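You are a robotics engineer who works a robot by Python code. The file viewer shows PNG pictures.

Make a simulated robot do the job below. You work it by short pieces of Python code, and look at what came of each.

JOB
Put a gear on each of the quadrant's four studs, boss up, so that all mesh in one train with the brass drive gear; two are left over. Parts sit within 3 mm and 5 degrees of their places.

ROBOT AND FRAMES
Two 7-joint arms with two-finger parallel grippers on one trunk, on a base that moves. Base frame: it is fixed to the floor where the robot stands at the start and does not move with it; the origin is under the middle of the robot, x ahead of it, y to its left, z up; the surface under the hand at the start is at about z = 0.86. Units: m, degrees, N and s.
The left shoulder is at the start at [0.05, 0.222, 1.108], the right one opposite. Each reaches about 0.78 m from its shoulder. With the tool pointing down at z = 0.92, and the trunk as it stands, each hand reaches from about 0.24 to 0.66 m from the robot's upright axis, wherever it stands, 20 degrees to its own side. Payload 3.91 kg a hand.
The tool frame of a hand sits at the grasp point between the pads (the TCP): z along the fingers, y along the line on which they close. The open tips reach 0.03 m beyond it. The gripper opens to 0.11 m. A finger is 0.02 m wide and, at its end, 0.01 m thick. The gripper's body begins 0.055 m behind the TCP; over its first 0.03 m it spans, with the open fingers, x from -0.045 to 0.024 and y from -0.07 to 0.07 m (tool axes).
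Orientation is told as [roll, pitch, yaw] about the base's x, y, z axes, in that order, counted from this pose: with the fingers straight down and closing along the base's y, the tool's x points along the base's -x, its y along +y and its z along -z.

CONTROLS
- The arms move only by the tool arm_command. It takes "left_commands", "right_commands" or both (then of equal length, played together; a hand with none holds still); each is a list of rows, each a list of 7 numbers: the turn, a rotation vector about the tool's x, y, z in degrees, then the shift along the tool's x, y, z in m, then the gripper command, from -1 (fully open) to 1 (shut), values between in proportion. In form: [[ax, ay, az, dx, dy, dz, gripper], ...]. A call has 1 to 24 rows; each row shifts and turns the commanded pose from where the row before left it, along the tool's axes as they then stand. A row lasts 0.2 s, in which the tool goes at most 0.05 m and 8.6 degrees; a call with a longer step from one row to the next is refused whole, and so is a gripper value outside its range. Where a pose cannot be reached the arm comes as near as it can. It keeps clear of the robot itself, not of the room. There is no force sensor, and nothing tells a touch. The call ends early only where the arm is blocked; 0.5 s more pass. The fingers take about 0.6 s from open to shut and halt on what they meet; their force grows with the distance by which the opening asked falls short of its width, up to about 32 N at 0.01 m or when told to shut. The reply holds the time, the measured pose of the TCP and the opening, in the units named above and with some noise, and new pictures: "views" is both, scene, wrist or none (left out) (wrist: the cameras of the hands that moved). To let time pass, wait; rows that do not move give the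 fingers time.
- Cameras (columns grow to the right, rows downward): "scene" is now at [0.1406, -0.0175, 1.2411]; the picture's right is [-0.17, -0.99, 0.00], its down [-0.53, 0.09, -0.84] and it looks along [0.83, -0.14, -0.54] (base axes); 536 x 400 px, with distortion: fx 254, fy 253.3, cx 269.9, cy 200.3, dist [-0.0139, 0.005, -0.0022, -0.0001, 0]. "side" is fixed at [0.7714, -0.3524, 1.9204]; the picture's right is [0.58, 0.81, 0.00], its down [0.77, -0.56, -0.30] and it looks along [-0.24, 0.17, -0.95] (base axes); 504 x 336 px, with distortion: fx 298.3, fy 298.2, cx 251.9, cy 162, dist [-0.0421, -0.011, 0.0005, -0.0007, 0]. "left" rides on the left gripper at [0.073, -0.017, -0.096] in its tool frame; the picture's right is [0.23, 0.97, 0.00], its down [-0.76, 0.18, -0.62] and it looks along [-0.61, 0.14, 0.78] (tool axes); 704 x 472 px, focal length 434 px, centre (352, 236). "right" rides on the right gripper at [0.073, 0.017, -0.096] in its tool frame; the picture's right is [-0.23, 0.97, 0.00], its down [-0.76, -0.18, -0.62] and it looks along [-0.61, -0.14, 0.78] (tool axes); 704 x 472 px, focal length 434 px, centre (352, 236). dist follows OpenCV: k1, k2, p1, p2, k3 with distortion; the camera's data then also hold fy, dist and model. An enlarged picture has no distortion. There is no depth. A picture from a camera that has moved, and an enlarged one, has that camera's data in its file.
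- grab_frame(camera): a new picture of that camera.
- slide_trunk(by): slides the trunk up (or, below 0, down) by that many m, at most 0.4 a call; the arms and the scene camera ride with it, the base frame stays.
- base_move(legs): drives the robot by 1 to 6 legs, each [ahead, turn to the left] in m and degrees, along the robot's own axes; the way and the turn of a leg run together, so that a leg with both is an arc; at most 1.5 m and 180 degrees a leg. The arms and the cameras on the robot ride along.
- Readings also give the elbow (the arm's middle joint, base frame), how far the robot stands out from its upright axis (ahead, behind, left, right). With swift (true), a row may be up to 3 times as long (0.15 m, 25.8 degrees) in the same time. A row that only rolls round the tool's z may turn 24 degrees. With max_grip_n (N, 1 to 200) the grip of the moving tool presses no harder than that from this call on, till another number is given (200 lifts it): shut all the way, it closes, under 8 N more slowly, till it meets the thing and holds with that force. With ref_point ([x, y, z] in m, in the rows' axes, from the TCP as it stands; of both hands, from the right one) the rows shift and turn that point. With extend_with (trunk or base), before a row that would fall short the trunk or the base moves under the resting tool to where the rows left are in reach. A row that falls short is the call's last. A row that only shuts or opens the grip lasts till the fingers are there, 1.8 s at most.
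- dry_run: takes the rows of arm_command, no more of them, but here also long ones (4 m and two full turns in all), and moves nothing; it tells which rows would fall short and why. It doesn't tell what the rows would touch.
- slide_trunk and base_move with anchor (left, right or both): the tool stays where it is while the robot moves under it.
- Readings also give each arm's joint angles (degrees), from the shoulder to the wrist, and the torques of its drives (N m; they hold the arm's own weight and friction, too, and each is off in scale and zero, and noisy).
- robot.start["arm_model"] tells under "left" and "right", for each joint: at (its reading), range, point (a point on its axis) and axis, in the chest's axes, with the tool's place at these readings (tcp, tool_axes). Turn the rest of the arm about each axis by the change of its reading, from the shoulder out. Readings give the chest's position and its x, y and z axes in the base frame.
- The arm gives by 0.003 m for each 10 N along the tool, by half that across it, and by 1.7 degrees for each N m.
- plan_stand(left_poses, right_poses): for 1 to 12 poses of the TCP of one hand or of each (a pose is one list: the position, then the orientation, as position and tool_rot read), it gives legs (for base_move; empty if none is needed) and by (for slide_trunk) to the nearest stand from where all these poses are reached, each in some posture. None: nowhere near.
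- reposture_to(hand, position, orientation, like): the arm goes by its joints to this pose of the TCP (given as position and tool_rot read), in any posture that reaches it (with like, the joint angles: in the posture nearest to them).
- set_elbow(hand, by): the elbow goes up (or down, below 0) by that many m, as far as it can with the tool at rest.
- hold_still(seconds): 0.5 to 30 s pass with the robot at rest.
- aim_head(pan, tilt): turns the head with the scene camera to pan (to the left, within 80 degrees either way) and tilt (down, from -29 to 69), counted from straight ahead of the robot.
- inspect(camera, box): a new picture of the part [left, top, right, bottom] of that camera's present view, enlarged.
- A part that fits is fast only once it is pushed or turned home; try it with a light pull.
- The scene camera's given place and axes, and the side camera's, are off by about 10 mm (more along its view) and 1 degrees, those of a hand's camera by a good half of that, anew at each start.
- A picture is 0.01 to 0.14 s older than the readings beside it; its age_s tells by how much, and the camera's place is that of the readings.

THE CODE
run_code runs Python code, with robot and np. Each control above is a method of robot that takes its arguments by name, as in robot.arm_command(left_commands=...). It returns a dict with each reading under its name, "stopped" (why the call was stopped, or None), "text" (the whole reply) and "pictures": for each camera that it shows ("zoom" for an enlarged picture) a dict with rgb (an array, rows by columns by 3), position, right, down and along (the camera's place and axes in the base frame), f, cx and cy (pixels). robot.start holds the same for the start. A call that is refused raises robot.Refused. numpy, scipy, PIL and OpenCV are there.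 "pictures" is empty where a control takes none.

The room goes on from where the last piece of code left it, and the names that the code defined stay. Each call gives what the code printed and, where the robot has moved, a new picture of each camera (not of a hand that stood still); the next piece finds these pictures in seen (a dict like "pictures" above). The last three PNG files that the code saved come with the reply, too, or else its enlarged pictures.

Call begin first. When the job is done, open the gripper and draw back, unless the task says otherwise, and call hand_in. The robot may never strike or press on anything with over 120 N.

Request:
begin()

```text
The code runs in /workdir/runs/start0.
time: 0.0
left_position: [0.4015, 0.0396, 1.1628]
left_tool_rot: [0.0, 0.1, 0.1]
left_grip_width: 0.1099
left_joint angles: [118.2, 17.0, -80.5, 82.7, -64.0, 109.6, -107.3]
left_joint torques: [12.6, 0.16, 4.48, -1.44, 0.04, -0.13, -0.14]
left_elbow: [0.3056, 0.2884, 1.2493]
right_position: [0.3572, -0.3005, 1.0951]
right_tool_rot: [0.1, -0.1, 0.0]
right_grip_width: 0.11
right_joint angles: [108.4, 66.1, -76.0, 111.6, -70.2, 115.2, -129.1]
right_joint torques: [8.37, -2.41, 5.89, -0.31, 0.25, -0.01, -0.11]
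right_elbow: [0.1791, -0.4895, 1.1549]
trunk travel left (down, up): [-0.35, 0.132]
robot x, y, heading: [-0.0003, 0.0, -0.3]
stands out: [0.447, 0.293, 0.355, 0.553]
chest position: [-0.0004, 0.0002, 1.1074]
chest axes: [[1.0, 0.0, 0.0], [0.0, 1.0, 0.0], [0.0, 0.0, 1.0]]
head pan, tilt: [-9.9, 32.5]
at 0 s; pictures: scene, right, left, side
```

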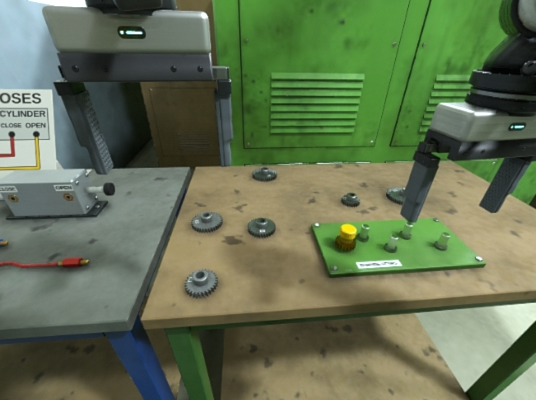

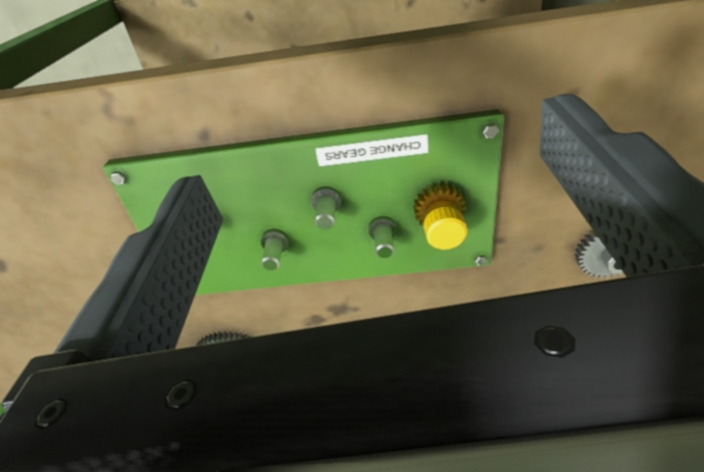

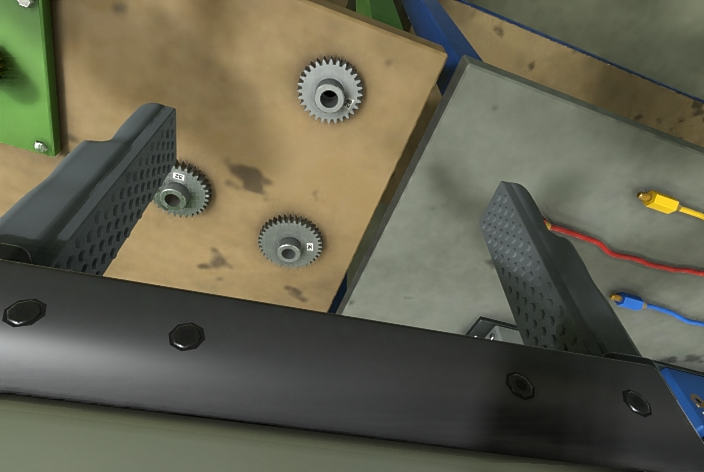

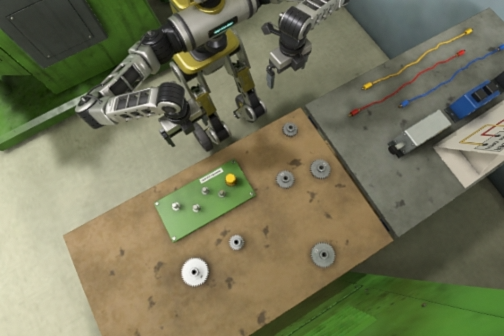

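```python
import json
print(robot.start.keys())
print(robot.start['arm_model'])
for k,p in robot.start['pictures'].items():
    print(k,{a:(b if a!='rgb' else b.shape) for a,b in p.items()})
r=robot.inspect(camera='side',box=[140,140,280,270])
print({a:(b if a!='rgb' else b.shape) for a,b in r['pictures']['zoom'].items()})
print(r['text'])
r=robot.inspect(camera='side',box=[230,100,370,290])
r=robot.inspect(camera='scene',box=[300,170,500,300])
```

```text
dict_keys(['stopped', 'text', 'time', 'left_position', 'left_tool_rot', 'left_grip_width', 'left_joint angles', 'left_joint torques', 'left_elbow', 'right_position', 'right_tool_rot', 'right_grip_width', 'right_joint angles', 'right_joint torques', 'right_elbow', 'trunk travel left (down, up)', 'robot x, y, heading', 'stands out', 'chest position', 'chest axes', 'head pan, tilt', 'pictures', 'arm_model'])
{'left': {'at': [118.21, 16.99, -80.52, 82.69, -64.02, 109.62, -107.32], 'range': [[-66.0, 170.0], [-23.0, 147.0], [-147.0, 147.0], [2.0, 144.0], [-164.0, 164.0], [-115.0, 115.0], [-172.0, 172.0]], 'point': [[0.05, 0.1578, 0.0], [0.05, 0.2222, 0.0], [0.1252, 0.2483, 0.0404], [0.3043, 0.2903, 0.1402], [0.3466, 0.2157, 0.1795], [0.4018, 0.0398, 0.2454], [0.4018, 0.0397, 0.1904]], 'axis': [[0.0, -1.0, 0.0], [-0.4728, 0.0, 0.8812], [-0.8427, -0.2921, -0.4521], [0.5087, -0.1575, -0.8464], [-0.2819, 0.8985, -0.3366], [0.9541, 0.2994, 0.0002], [-0.0005, 0.0008, 1.0]], 'slides': [False, False, False, False, False, False, False], 'tcp': [0.4019, 0.0396, 0.0554], 'tool_axes': [[-1.0, -0.0018, -0.0005], [-0.0018, 1.0, -0.0008], [0.0005, -0.0008, -1.0]]}, 'right': {'at': [108.36, 66.13, -75.99, 111.59, -70.22, 115.16, -129.1], 'range': [[-66.0, 170.0], [-23.0, 147.0], [-147.0, 147.0], [2.0, 144.0], [-164.0, 164.0], [-115.0, 115.0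], [-172.0, 172.0]], 'point': [[0.05, -0.1578, 0.0], [0.05, -0.2222, 0.0], [0.0843, -0.3039, 0.0114], [0.1796, -0.4865, 0.0481], [0.245, -0.436, 0.0935], [0.3568, -0.2986, 0.1771], [0.3568, -0.2985, 0.1221]], 'axis': [[0.0, -1.0, 0.0], [0.315, 0.0, -0.9491], [0.384, -0.9145, 0.1274], [-0.5157, -0.0979, 0.8512], [0.5709, 0.7015, 0.4266], [-0.7757, 0.6311, 0.0002], [0.0008, 0.0013, -1.0]], 'slides': [False, False, False, False, False, False, False], 'tcp': [0.3569, -0.2984, -0.0129], 'tool_axes': [[-1.0, 0.0006, -0.0008], [0.0006, 1.0, 0.0013], [0.0008, 0.0013, -1.0]]}}
scene {'position': array([ 0.1406, -0.0175,  1.2411]), 'right': array([-0.1716, -0.9852,  0.    ]), 'down': array([-0.5297,  0.0922, -0.8432]), 'along': array([ 0.8307, -0.1446, -0.5377]), 'f': 254.0, 'cx': 269.9, 'cy': 200.3, 'fy': 253.3, 'dist': array([-0.0139,  0.005 , -0.0022, -0.0001,  0.    ]), 'model': 'radial', 'age_s': 0.051, 'rgb': (400, 536, 3)}
right {'position': array([ 0.2839, -0.282 ,  1.1904]), 'right': array([0.2266, 0.974 , 0.0018]), 'down': array([ 0.7596, -0.1778,  0.6257]), 'along': array([ 0.6097, -0.1404, -0.7802]), 'f': 434.5, 'cx': 352.0, 'cy': 236.0, 'age_s': 0.02, 'rgb': (472, 704, 3)}
left {'position': array([0.3288, 0.0223, 1.2591]), 'right': array([-0.2297,  0.9732, -0.0014]), 'down': array([0.7612, 0.1805, 0.6229]), 'along': array([ 0.6065,  0.1421, -0.7823]), 'f': 434.5, 'cx': 352.0, 'cy': 236.0, 'age_s': 0.045, 'rgb': (472, 704, 3)}
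side {'position': array([ 0.7714, -0.3524,  1.9204]), 'right': array([0.5837, 0.812 , 0.    ]), 'down': array([ 0.7747, -0.5569, -0.2997]), 'along': array([-0.2433,  0.1749, -0.954 ]), 'f': 298.3, 'cx': 251.9, 'cy': 162.0, 'fy': 298.2, 'dist': array([-0.0421, -0.011 ,  0.0005, -0.0007,  0.    ]), 'model': 'radial', 'age_s': 0.041, 'rgb': (336, 504, 3)}
{'position': array([ 0.7714, -0.3524,  1.9204]), 'right': array([0.5837, 0.812 , 0.    ]), 'down': array([ 0.7747, -0.5569, -0.2997]), 'along': array([-0.2433,  0.1749, -0.954 ]), 'f': 753.0, 'cx': 359.0, 'cy': 55.8, 'age_s': 0.041, 'rgb': (332, 504, 3)}
2.52 times; it has an f, cx and cy of its own
at 0 s; pictures: 002_zoom.png, 003_zoom.png, 004_zoom.png
```

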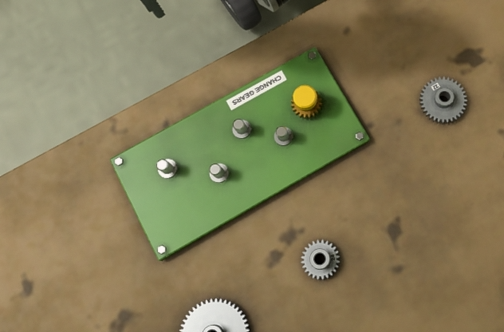

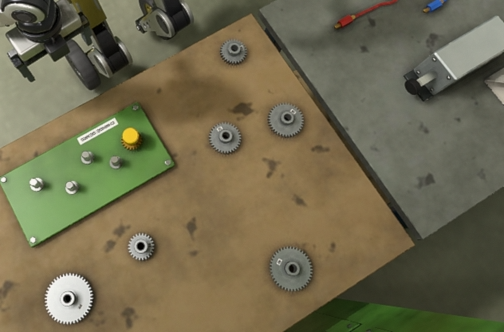

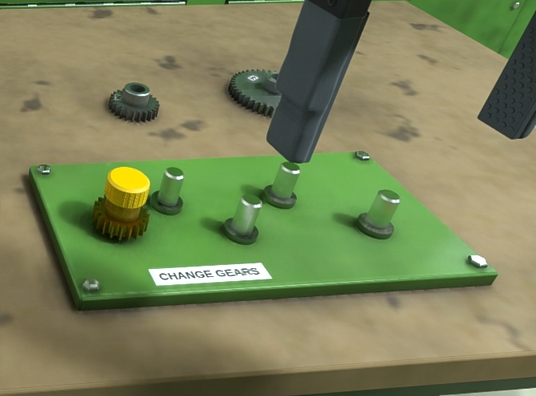

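```python
import cv2
from PIL import Image
from scipy.spatial.transform import Rotation as Rot
np.set_printoptions(precision=4,suppress=True)
def ray(p,u,v):
    x=(u-p['cx'])/p['f']; y=(v-p['cy'])/p.get('fy',p['f'])
    if 'dist' in p and p['dist'] is not None:
        q=cv2.undistortPoints(np.array([[[x,y]]],float),np.eye(3),np.array(p['dist'],float))[0,0]; x,y=q
    d=np.array(p['along'])+x*np.array(p['right'])+y*np.array(p['down'])
    return np.array(p['position']),d/np.linalg.norm(d)
def onz(p,u,v,z):
    o,d=ray(p,u,v); return o+d*(z-o[2])/d[2]
def proj(p,X):
    X=np.atleast_2d(X)-np.array(p['position'])
    z=X@p['along']; x=X@p['right']/z; y=X@p['down']/z
    if 'dist' in p and p['dist'] is not None:
        k1,k2,p1,p2,k3=p['dist']; r2=x*x+y*y; s=1+k1*r2+k2*r2**2+k3*r2**3
        x,y=x*s+2*p1*x*y+p2*(r2+2*x*x), y*s+p1*(r2+2*y*y)+2*p2*x*y
    return np.stack([x*p['f']+p['cx'],y*p.get('fy',p['f'])+p['cy']],-1)
def tri(obs):
    A=np.zeros((3,3));b=np.zeros(3)
    for p,u,v in obs:
        o,d=ray(p,u,v);M=np.eye(3)-np.outer(d,d);A+=M;b+=M@o
    X=np.linalg.solve(A,b)
    return X,[ (proj(p,X)[0]-[u,v]).round(1) for p,u,v in obs]
def save(name,a): Image.fromarray(np.ascontiguousarray(a).astype(np.uint8)).save(name)
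P0=robot.start['pictures']
G0={'A':(290,129),'B':(320,169),'C':(285,179),'D':(322,255),'E':(236,242),'F':(195,272)}
Z={}
tiles=[]
for k,(u,v) in G0.items():
    z=robot.inspect(camera='side',box=[u-42,v-28,u+42,v+28])['pictures']['zoom'];Z[k]=z
    print(k,onz(P0['side'],u,v,0.87),z['f'],z['rgb'].shape)
    tiles.append(cv2.resize(z['rgb'][68:268,152:352],(400,400),interpolation=cv2.INTER_CUBIC))
save('t.png',np.vstack([np.hstack(tiles[:3]),np.hstack(tiles[3:])]))
for n,(u,v) in {'drv':(231,180),'s1':(223,194),'s2':(205,191),'s3':(197,208),'s4':(176,206)}.items():
    print(n,onz(P0['side'],u,v,0.88))
```

```text
A [0.4811 0.036  0.87  ] 1756.3 (332, 504, 3)
B [0.6714 0.0276 0.87  ] 1756.3 (332, 504, 3)
C [ 0.6261 -0.1     0.87  ] 1759.1 (332, 504, 3)
D [ 0.9098 -0.1597  0.87  ] 1717.9 (332, 504, 3)
E [ 0.7043 -0.371   0.87  ] 1748.0 (332, 504, 3)
F [ 0.7047 -0.5376  0.87  ] 1715.2 (332, 504, 3)
drv [ 0.5173 -0.2621  0.88  ]
s1 [ 0.5428 -0.314   0.88  ]
s2 [ 0.4965 -0.3599  0.88  ]
s3 [ 0.5309 -0.4157  0.88  ]
s4 [ 0.4821 -0.472   0.88  ]
at 0 s; pictures: t.png
```

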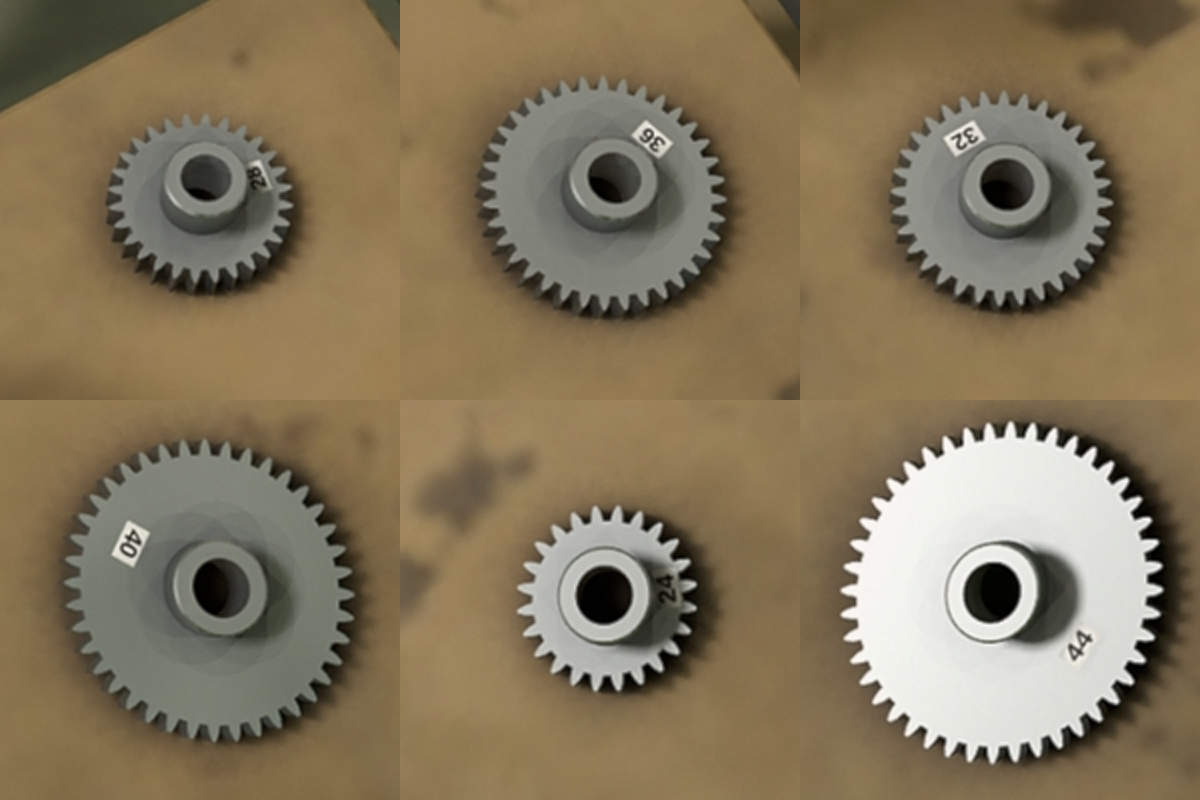

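```python
zq=robot.inspect(camera='side',box=[162,166,246,222])['pictures']['zoom']
save('a.png',cv2.resize(zq['rgb'],None,fx=3,fy=3,interpolation=cv2.INTER_CUBIC))
zs=robot.inspect(camera='scene',box=[328,205,458,270])['pictures']['zoom']
save('b.png',cv2.resize(zs['rgb'],None,fx=3,fy=3,interpolation=cv2.INTER_CUBIC))
zr=robot.inspect(camera='right',box=[240,150,490,300])['pictures']['zoom']
save('c.png',cv2.resize(zr['rgb'],None,fx=2,fy=2,interpolation=cv2.INTER_CUBIC))
```

```text
at 0 s; pictures: a.png, b.png, c.png
```

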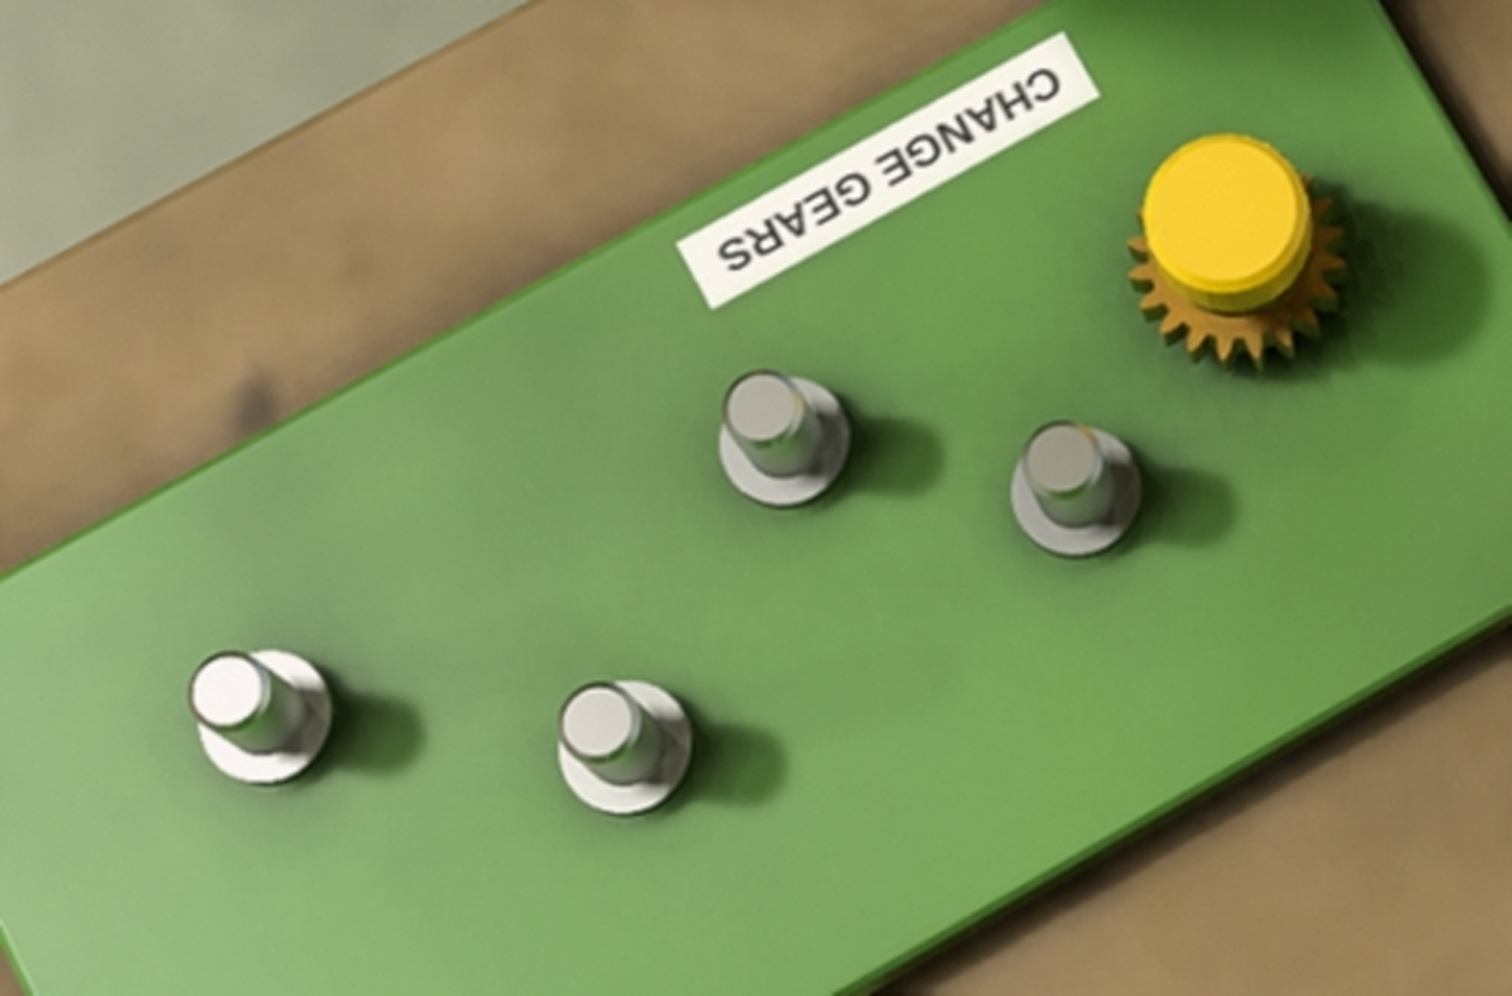

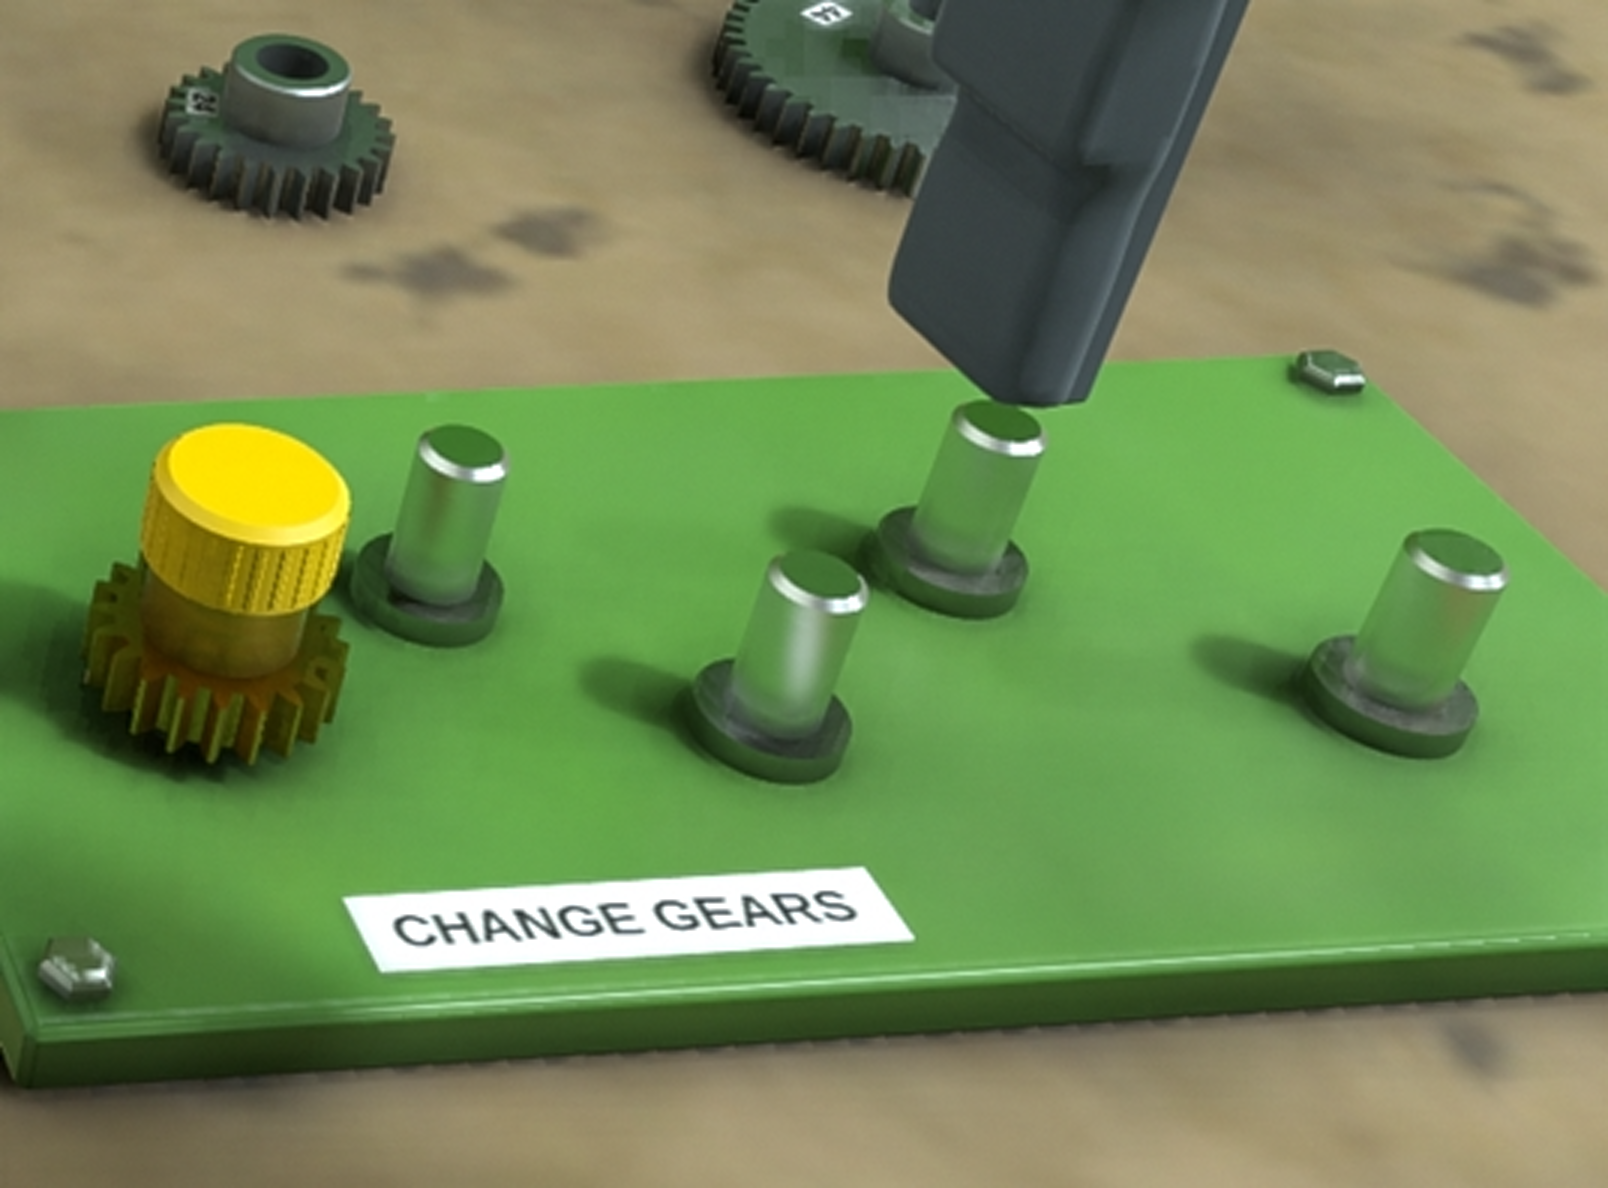

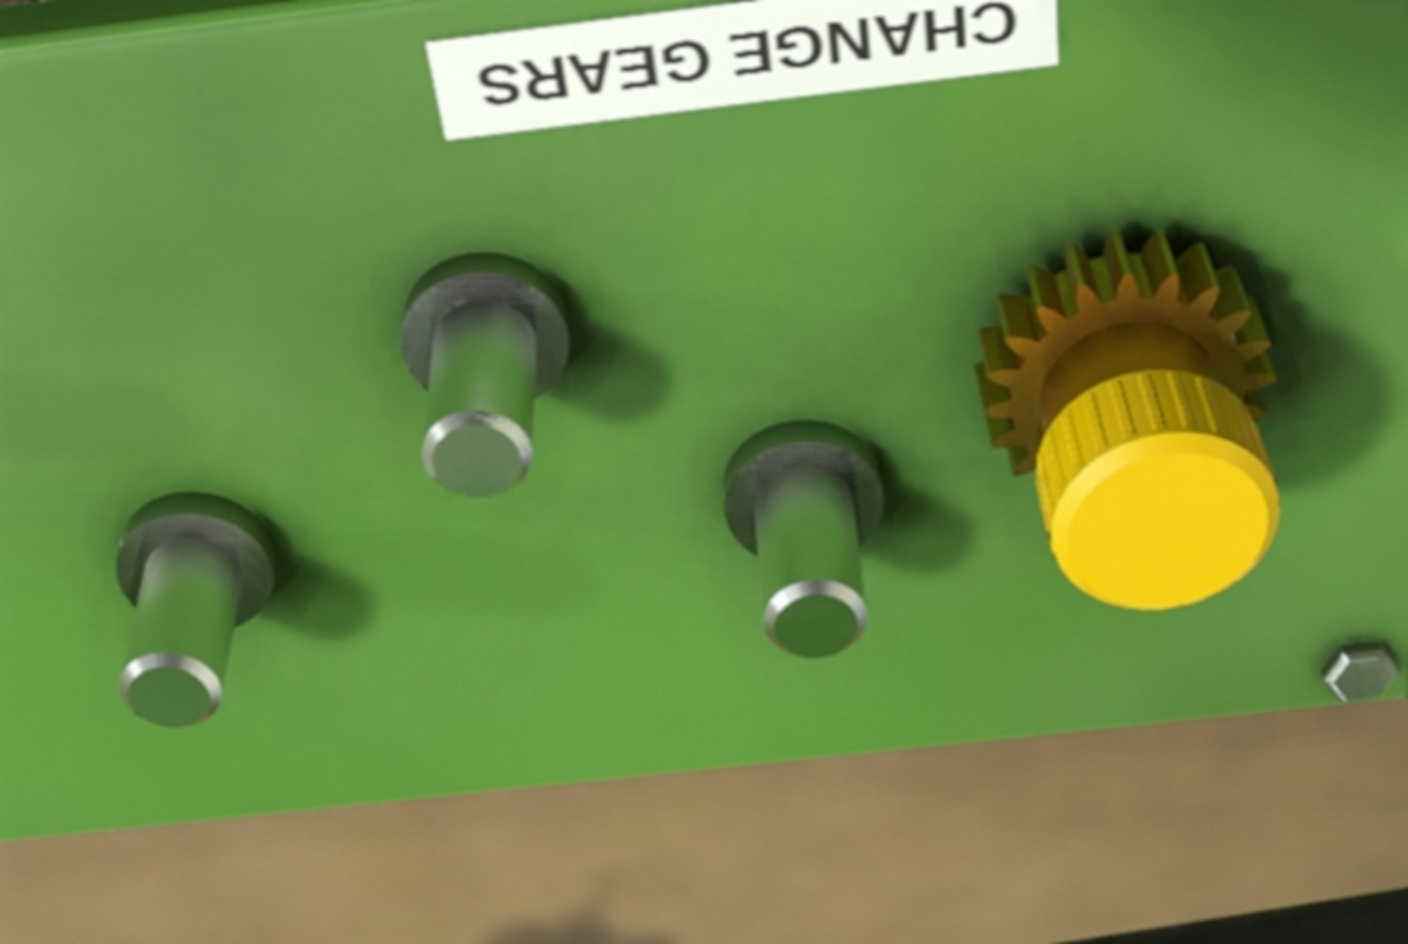

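```python
def un(u,v,s): return ((u+.5)/s-.5,(v+.5)/s-.5)
top_side={'d':(1226,206),'1':(1062,457),'2':(762,406),'3':(598,719),'4':(227,689)}
col_side={'d':(1238,257),'1':(1076,489),'2':(785,439),'3':(625,747),'4':(265,716)}
top_sc={'d':(252,475),'1':(464,445),'2':(817,573),'3':(1000,421),'4':(1457,552)}
top_r={'d':(1162,530),'1':(815,626),'2':(477,459),'3':(171,696)}
T={}
for k in top_side:
    obs=[(zq,*un(*top_side[k],3)),(zs,*un(*top_sc[k],3))]
    print(k,tri(obs))
    if k in top_r:
        print('   r+side',tri([obs[0],(zr,*un(*top_r[k],2))]))
        print('   r+scene',tri([obs[1],(zr,*un(*top_r[k],2))]))
for z in (0.87,0.88,0.89):
    c=np.array([onz(zq,*un(*col_side[k],3),z) for k in 'd1234'])
    print(z,np.linalg.norm(np.diff(c,axis=0),axis=1)); 
    c=np.array([onz(zq,*un(*top_side[k],3),z+.025) for k in '1234'])
    print(z,np.linalg.norm(np.diff(c,axis=0),axis=1)); 
```

```text
d (array([ 0.5185, -0.2559,  0.9071]), [array([10.6, -0.9]), array([12.8,  2.2])])
   r+side (array([ 0.5168, -0.2594,  0.9135]), [array([ 3.6, -2.5]), array([-9.1,  1. ])])
   r+scene (array([ 0.5292, -0.2554,  0.8996]), [array([0.3, 0.8]), array([0.6, 1.2])])
1 (array([ 0.5384, -0.3096,  0.8908]), [array([11.8, -0.5]), array([13.7,  2.1])])
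   r+side (array([ 0.5366, -0.3132,  0.8982]), [array([ 3.9, -2. ]), array([-8.3,  0.5])])
   r+scene (array([ 0.5537, -0.3123,  0.8795]), [array([0.3, 0.8]), array([0.6, 1.2])])
2 (array([ 0.4955, -0.3526,  0.8906]), [array([11.9,  0.5]), array([15.2,  2.3])])
   r+side (array([ 0.4934, -0.3561,  0.897 ]), [array([ 3.4, -1.2]), array([-7.1,  0.2])])
   r+scene (array([ 0.5102, -0.3586,  0.8768]), [array([2.1, 2.8]), array([2.9, 4.5])])
3 (array([ 0.5295, -0.4123,  0.8896]), [array([13.3,  0.9]), array([16. ,  1.9])])
   r+side (array([ 0.5273, -0.4162,  0.8984]), [array([ 2.9, -0.6]), array([-5.5, -0.1])])
   r+scene (array([ 0.5548, -0.4281,  0.868 ]), [array([1.5, 2. ]), array([2. , 3.1])])
4 (array([ 0.4827, -0.4684,  0.8892]), [array([13.7,  2.1]), array([18.6,  2. ])])
0.87 [0.0578 0.0602 0.0688 0.0725]
0.87 [0.0607 0.0686 0.073 ]
0.88 [0.0572 0.0596 0.0682 0.0718]
0.88 [0.0601 0.0679 0.0723]
0.89 [0.0567 0.0591 0.0675 0.0711]
0.89 [0.0595 0.0672 0.0716]
at 0 s; pictures: none, as the robot has not moved
```

```python
z=robot.inspect(camera='side',box=[130,20,330,200])['pictures']['zoom']
save('a.png',cv2.resize(z['rgb'],None,fx=2.5,fy=2.5,interpolation=cv2.INTER_CUBIC))
for uv in [(63,236),(302,108),(392,238)]: print('table corner',onz(P0['side'],*uv,0.86))
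for uv in [(142,321),(535,294)]: print('table edge',onz(P0['scene'],*uv,0.86))
poses=[[0.671,0.028,0.90,0,0,0],[0.481,0.036,0.90,0,0,0],[0.704,-0.371,0.90,0,0,0],[0.705,-0.538,0.90,0,0,0],[0.48,-0.47,0.92,0,0,0],[0.54,-0.31,0.92,0,0,0]]
print(robot.plan_stand(right_poses=poses)['text'])
print(robot.plan_stand(right_poses=poses[2:])['text'])
r=robot.aim_head(pan=-10,tilt=69)
print(r['text'])
save('b.png',cv2.resize(r['pictures']['scene']['rgb'],None,fx=2,fy=2,interpolation=cv2.INTER_CUBIC))
sc_down=r['pictures']['scene']
```

```text
table corner [ 0.3342 -0.8585  0.86  ]
table corner [0.4346 0.1343 0.86  ]
table corner [1.0129 0.0773 0.86  ]
table edge [0.4083 0.1439 0.86  ]
table edge [ 0.341  -0.5298  0.86  ]
legs: [[0.0, -63.4], [0.1677, 0.0], [0.0, 123.4]]
by: 0.0
legs: [[0.0, -71.6], [0.2372, 0.0], [0.0, 101.6]]
by: 0.0
time: 1.4
left_position: [0.4015, 0.0396, 1.1628]
left_tool_rot: [0.0, 0.1, 0.1]
left_grip_width: 0.1099
left_joint angles: [118.2, 17.0, -80.5, 82.7, -64.0, 109.6, -107.3]
left_joint torques: [12.19, 0.51, 4.56, -1.33, 0.04, -0.11, -0.19]
left_elbow: [0.3056, 0.2884, 1.2493]
right_position: [0.3573, -0.3005, 1.0951]
right_tool_rot: [0.1, -0.2, 0.0]
right_grip_width: 0.11
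right_joint angles: [108.4, 66.1, -76.0, 111.6, -70.2, 115.2, -129.1]
right_joint torques: [8.6, -2.51, 5.78, -0.61, 0.24, -0.02, -0.12]
right_elbow: [0.1791, -0.4895, 1.1549]
trunk travel left (down, up): [-0.35, 0.132]
robot x, y, heading: [-0.0003, 0.0, -0.3]
stands out: [0.447, 0.293, 0.355, 0.553]
chest position: [-0.0004, 0.0002, 1.1074]
chest axes: [[1.0, 0.0, 0.0], [0.0, 1.0, 0.0], [0.0, 0.0, 1.0]]
head pan, tilt: [-10.1, 68.7]
at 1 s; pictures: scene, side, a.png, b.png
```

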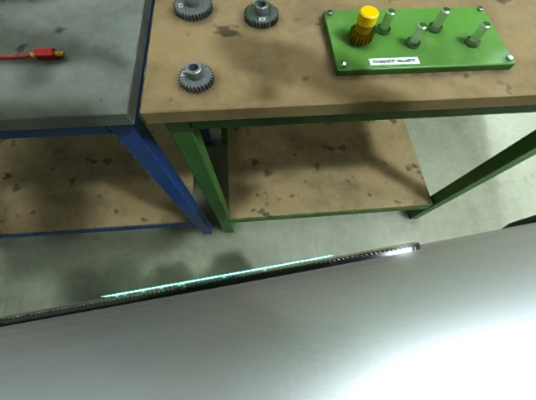

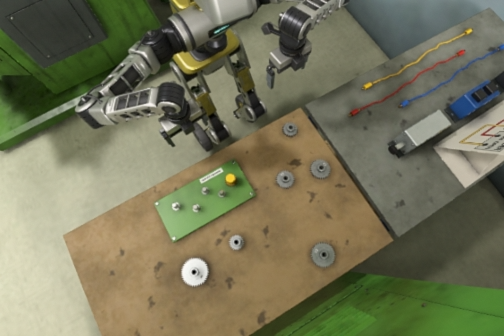

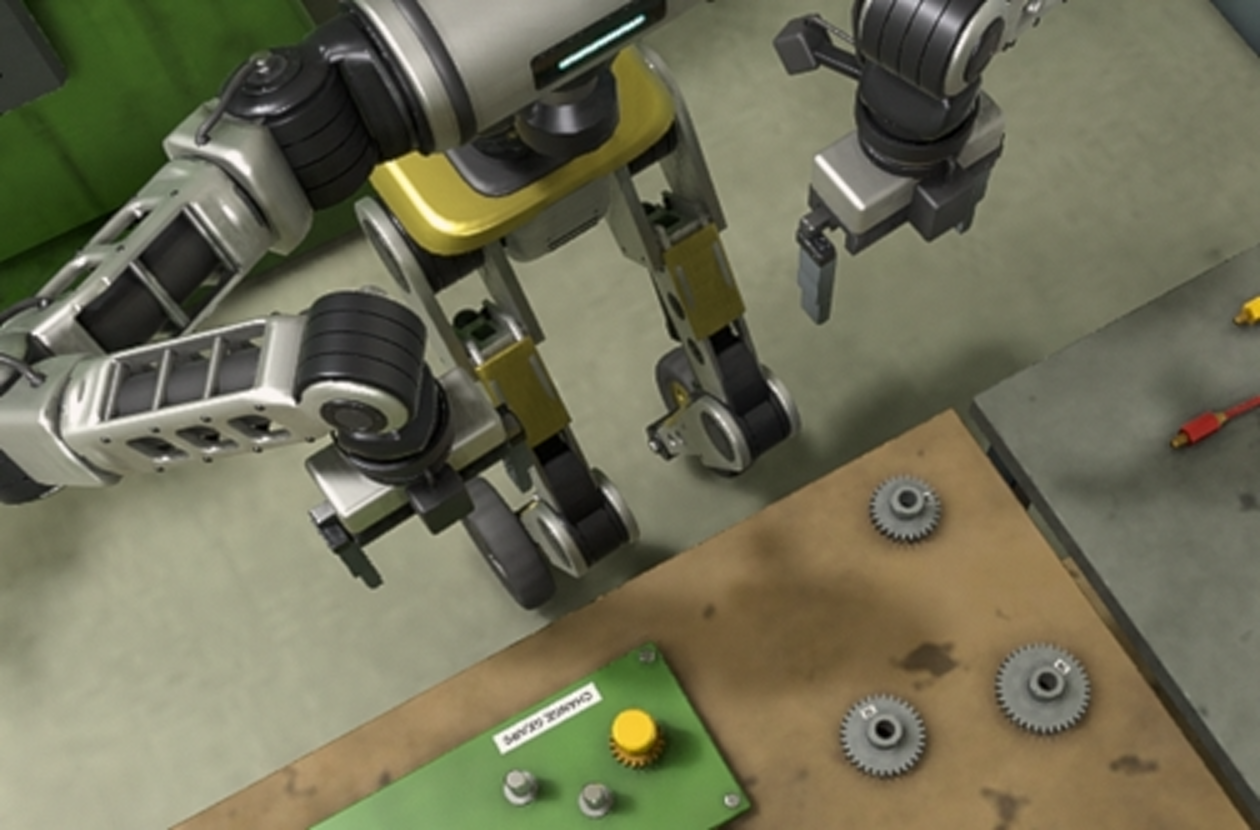

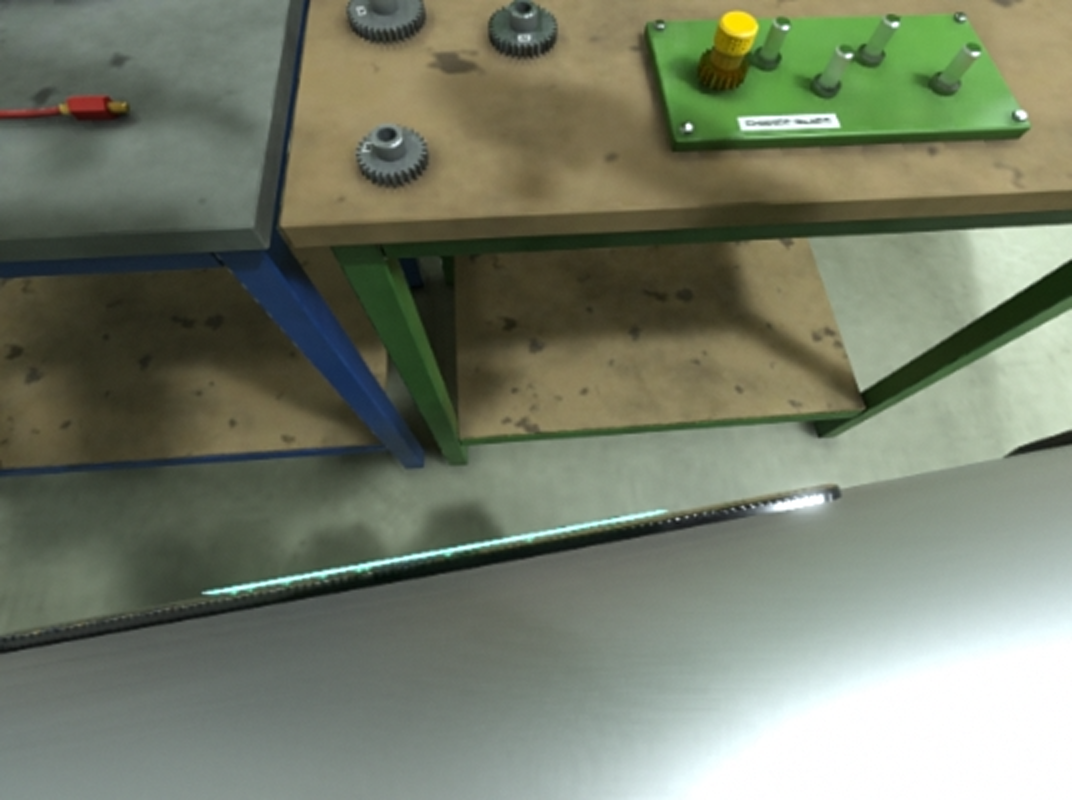

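```python
for zz in (0.1,0.2,0.3,0.4):
    print(zz,onz(z,*un(610,550,2.5),zz),onz(z,*un(778,455,2.5),zz),onz(z,*un(535,605,2.5),zz))
for uv in [(456,463),(413,467),(826,436)]: print('foot',onz(sc_down,*un(*uv,2),0))
for zz in (0.1,0.15,0.2):
    print('shelf',onz(sc_down,*un(465,438,2),zz),onz(sc_down,*un(862,410,2),zz))
AM=robot.start['arm_model']
def fk(side,q):
    m=AM[side]; R=np.eye(3); t=np.zeros(3)
    for i in range(7):
        Ri=Rot.from_rotvec(np.array(m['axis'][i])*np.radians(q[i]-m['at'][i])).as_matrix(); p=np.array(m['point'][i])
        t=t+R@(p-Ri@p); R=R@Ri
    return R@np.array(m['tcp'])+t, R@np.array(m['tool_axes']).T
print(fk('right',AM['right']['at']))
R0=np.diag([-1.,1,-1])
def Rof(rpy): return Rot.from_euler('xyz',rpy,degrees=True).as_matrix()@R0
print(robot.dry_run(right_commands=[[0,0,0,-0.15,-0.1,0.17,-1]])['text'])
print(robot.dry_run(right_commands=[[0,0,0,-0.25,0.08,0.19,-1]])['text'])
print(robot.dry_run(right_commands=[[0,0,0,-0.27,0.08,0.19,-1]])['text'])
print(robot.dry_run(right_commands=[[0,0,0,-0.30,0.08,0.19,-1]])['text'])
```

```text
0.1 [ 0.0728 -0.0678  0.1   ] [0.0928 0.2193 0.1   ] [ 0.0801 -0.2023  0.1   ]
0.2 [ 0.1111 -0.0834  0.2   ] [0.1301 0.1879 0.2   ] [ 0.1181 -0.2105  0.2   ]
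0.3 [ 0.1495 -0.099   0.3   ] [0.1674 0.1565 0.3   ] [ 0.1561 -0.2188  0.3   ]
0.4 [ 0.1879 -0.1147  0.4   ] [0.2047 0.1251 0.4   ] [ 0.1941 -0.227   0.4   ]
foot [0.4337 0.1353 0.    ]
foot [0.4417 0.2378 0.    ]
foot [ 0.3413 -0.7655  0.    ]
shelf [0.4593 0.0965 0.1   ] [ 0.3655 -0.807   0.1   ]
shelf [0.4428 0.0916 0.15  ] [ 0.3533 -0.7704  0.15  ]
shelf [0.4263 0.0866 0.2   ] [ 0.3411 -0.7338  0.2   ]
(array([ 0.3569, -0.2984, -0.0129]), array([[-1.    ,  0.0006,  0.0008],
       [ 0.0006,  1.    ,  0.0013],
       [-0.0008,  0.0013, -1.    ]]))
every row is in reach
every row is in reach
every row is in reach
right hand would fall short: row 1 (row 1: joint 7 at its end (1 is at the shoulder); short by 0.025 m and 0.0 degrees; no clear posture reaches the last pose from here; it does with the base 0.1 m ahead and 0.0 to the left; it does with the tool turned by [21.0, -21.0, 0.0] degrees about the base axes; with extend_with the robot looks for a place from which the rows are in reach)
at 1 s; pictures: scene, side
```

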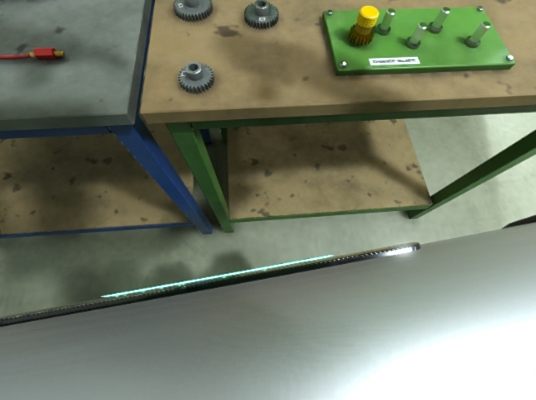

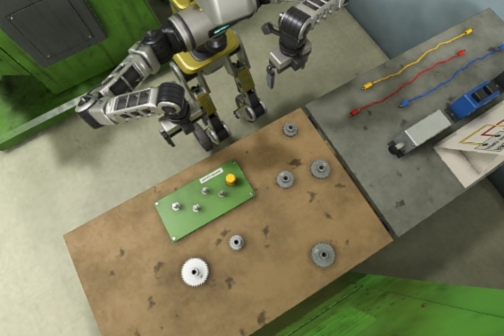

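```python
print('hip front',[onz(z,*un(450,252,2.5),zz) for zz in (0.7,0.8,0.9)])
ST={'r':robot.start}
CMD={}
GR={'left':-1,'right':-1}
def upd(r):
    ST['r']=r; return r
def meas(h,r=None):
    r=r or ST['r']; return np.array(r[h+'_position']),Rof(r[h+'_tool_rot'])
for h in ('left','right'): CMD[h]=meas(h)
def rows_to(p0,Ra,p1,Rb,g,step=0.04,ang=8.0,nmin=1):
    p1=np.array(p1,float); rv=Rot.from_matrix(Ra.T@Rb).as_rotvec()
    n=int(max(nmin,np.ceil(np.linalg.norm(p1-p0)/step),np.ceil(np.degrees(np.linalg.norm(rv))/ang)))
    rows=[];R=Ra.copy()
    for i in range(n):
        d=R.T@(p1-p0)/n
        rows.append([*np.degrees(rv/n),*d,g]); R=R@Rot.from_rotvec(rv/n).as_matrix()
    return [[float(x) for x in r] for r in rows]
def brief(r,h='right'):
    print('t',r['time'],h,r[h+'_position'],r[h+'_tool_rot'],'w',r[h+'_grip_width'],'q',r[h+'_joint angles'],'chest z',r['chest position'][2],'stopped:',r['stopped'])
def move(h,p,rpy,g=None,step=0.04,ang=8.0,views='none',dry=False,src='meas',quiet=False,nmin=1,**kw):
    if g is None: g=GR[h]
    p0,Ra=meas(h) if src=='meas' else CMD[h]
    rows=rows_to(p0,Ra,p,Rof(rpy),g,step,ang,nmin)
    if dry:
        print(robot.dry_run(**{h+'_commands':rows_to(p0,Ra,p,Rof(rpy),g,0.2,40)})['text']);return
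    GR[h]=g
    for i in range(0,len(rows),24):
        last=i+24>=len(rows)
        r=upd(robot.arm_command(**{h+'_commands':rows[i:i+24]},views=views if last else 'none',**kw))
        if r['stopped']: print(r['text']); break
    CMD[h]=(np.array(p,float),Rof(rpy))
    if not quiet: brief(r,h)
    return r
move('left',[0.28,0.42,1.14],[0,0,45],dry=True)
```

```text
hip front [array([-0.0716, -0.1093,  0.7   ]), array([-0.0025, -0.1292,  0.8   ]), array([ 0.0665, -0.1492,  0.9   ])]
left hand would fall short: row 2 (row 2: joint 1, 6 at its end (1 is at the shoulder); short by 0.056 m and 6.0 degrees; another posture of the arm reaches the last pose; with extend_with the robot looks for a place from which the rows are in reach)
at 1 s; pictures: scene, side
```

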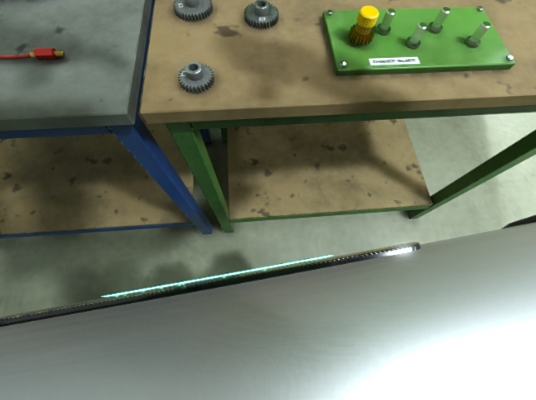

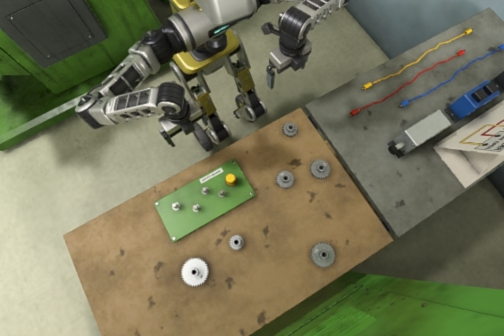

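```python
for p,y in [([0.33,0.42,1.10],45),([0.33,0.45,1.08],60),([0.36,0.40,1.10],45),([0.30,0.48,1.08],60)]:
    print(p,y); move('left',p,[0,0,y],dry=True)
```

```text
[0.33, 0.42, 1.1] 45
every row is in reach
[0.33, 0.45, 1.08] 60
every row is in reach
[0.36, 0.4, 1.1] 45
every row is in reach
[0.3, 0.48, 1.08] 60
left hand would fall short: row 3 (row 3: joint 1, 6 at its end (1 is at the shoulder); short by 0.058 m and 7.0 degrees; another posture of the arm reaches the last pose; with extend_with the robot looks for a place from which the rows are in reach)
at 1 s; pictures: scene, side
```

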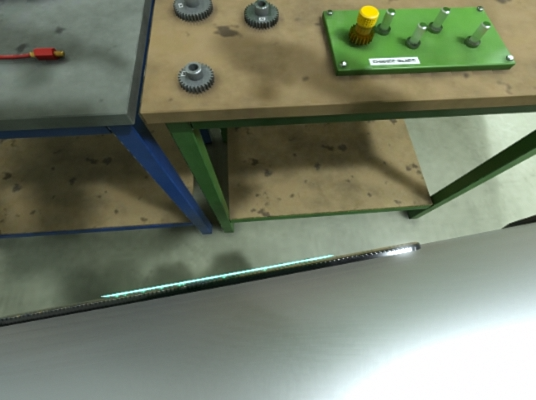

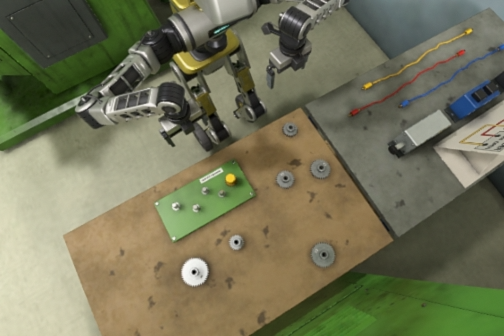

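```python
r=move('left',[0.33,0.42,1.10],[0,0,45])
robot.aim_head(pan=-25,tilt=42)
r=upd(robot.base_move(legs=[[0,-16],[0.175,0],[0,14]]))
print(r['text'])
```

```text
t 3.9 left [0.3284, 0.4194, 1.1002] [-0.4, 0.0, 44.9] w 0.1099 q [152.1, 81.3, -122.1, 105.5, -73.1, 115.5, -109.5] chest z 1.1095 stopped: None
time: 11.9
left_position: [0.5544, 0.2756, 1.1007]
left_tool_rot: [-0.3, -0.3, 29.0]
left_grip_width: 0.1099
left_joint angles: [151.9, 81.2, -121.9, 105.6, -73.2, 115.6, -109.5]
left_joint torques: [6.15, -9.11, 4.51, -0.55, 0.05, -0.09, -0.21]
left_elbow: [0.3498, 0.4352, 1.1598]
right_position: [0.3825, -0.421, 1.0951]
right_tool_rot: [0.0, -0.1, -16.1]
right_grip_width: 0.11
right_joint angles: [108.2, 66.3, -76.0, 111.7, -70.3, 115.0, -129.1]
right_joint torques: [8.6, -2.43, 5.89, -0.62, 0.26, 0.01, -0.1]
right_elbow: [0.1618, -0.5538, 1.1557]
trunk travel left (down, up): [-0.351, 0.131]
robot x, y, heading: [0.1226, -0.0339, -16.2]
stands out: [0.405, 0.293, 0.575, 0.553]
chest position: [0.1222, -0.0347, 1.1106]
chest axes: [[0.9612, -0.2759, 0.0], [0.2759, 0.9612, 0.0], [0.0, 0.0, 1.0]]
head pan, tilt: [-25.0, 42.0]
stopped in leg 2: the robot was blocked (the scanner: something stands in the base's way); the commanded pose is now the measured one
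at 12 s; pictures: scene, right, left, side
```

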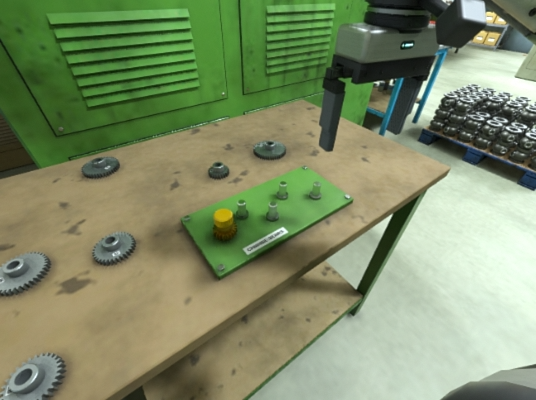

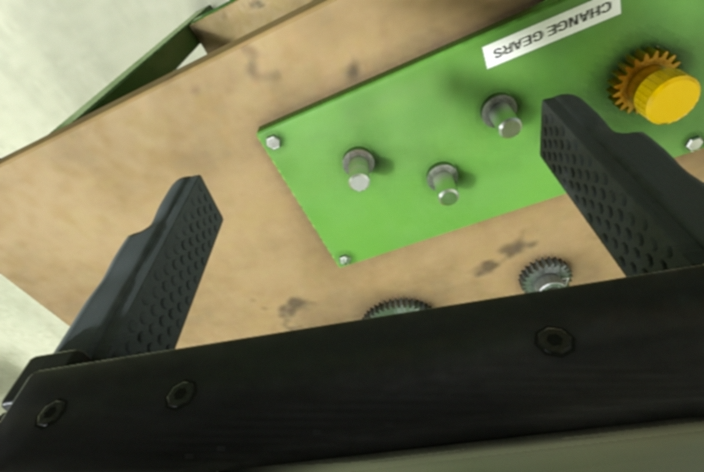

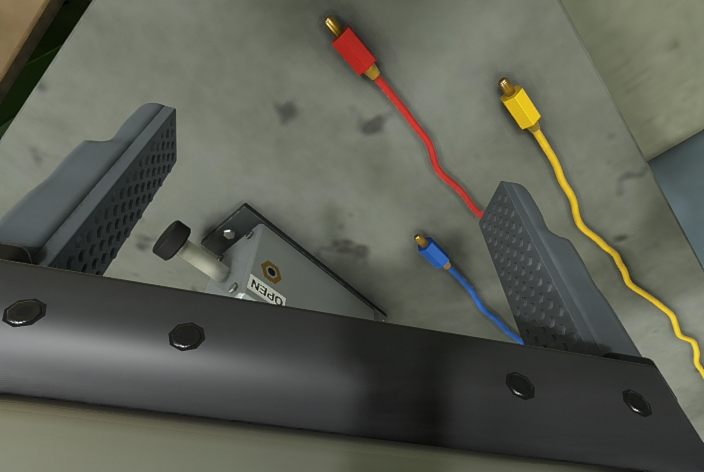

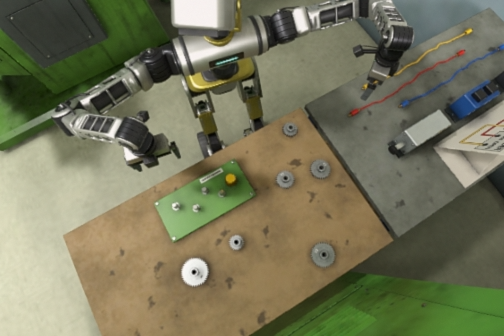

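```python
r=upd(robot.base_move(legs=[[0,33]]))
print(r['text'])
for h in ('left','right'): CMD[h]=meas(h)
```

```text
time: 13.9
left_position: [0.3193, 0.4599, 1.101]
left_tool_rot: [-0.3, -0.1, 61.5]
left_grip_width: 0.1099
left_joint angles: [155.5, 81.0, -126.0, 105.8, -72.9, 114.8, -109.6]
left_joint torques: [5.89, -10.22, 4.88, -0.62, -0.02, -0.09, -0.11]
left_elbow: [0.0586, 0.4799, 1.1642]
right_position: [0.5511, -0.2205, 1.0938]
right_tool_rot: [0.1, 0.0, 16.6]
right_grip_width: 0.11
right_joint angles: [108.0, 66.3, -76.1, 111.8, -70.5, 114.9, -129.2]
right_joint torques: [8.83, -1.92, 6.02, -0.38, 0.28, -0.05, -0.13]
right_elbow: [0.4357, -0.4543, 1.159]
trunk travel left (down, up): [-0.352, 0.13]
robot x, y, heading: [0.1275, -0.0353, 16.5]
stands out: [0.405, 0.293, 0.575, 0.553]
chest position: [0.1234, -0.037, 1.1109]
chest axes: [[0.9585, 0.2851, 0.0], [-0.2851, 0.9585, 0.0002], [0.0001, -0.0002, 1.0]]
head pan, tilt: [-25.0, 42.0]
at 14 s; pictures: scene, right, left, side
```

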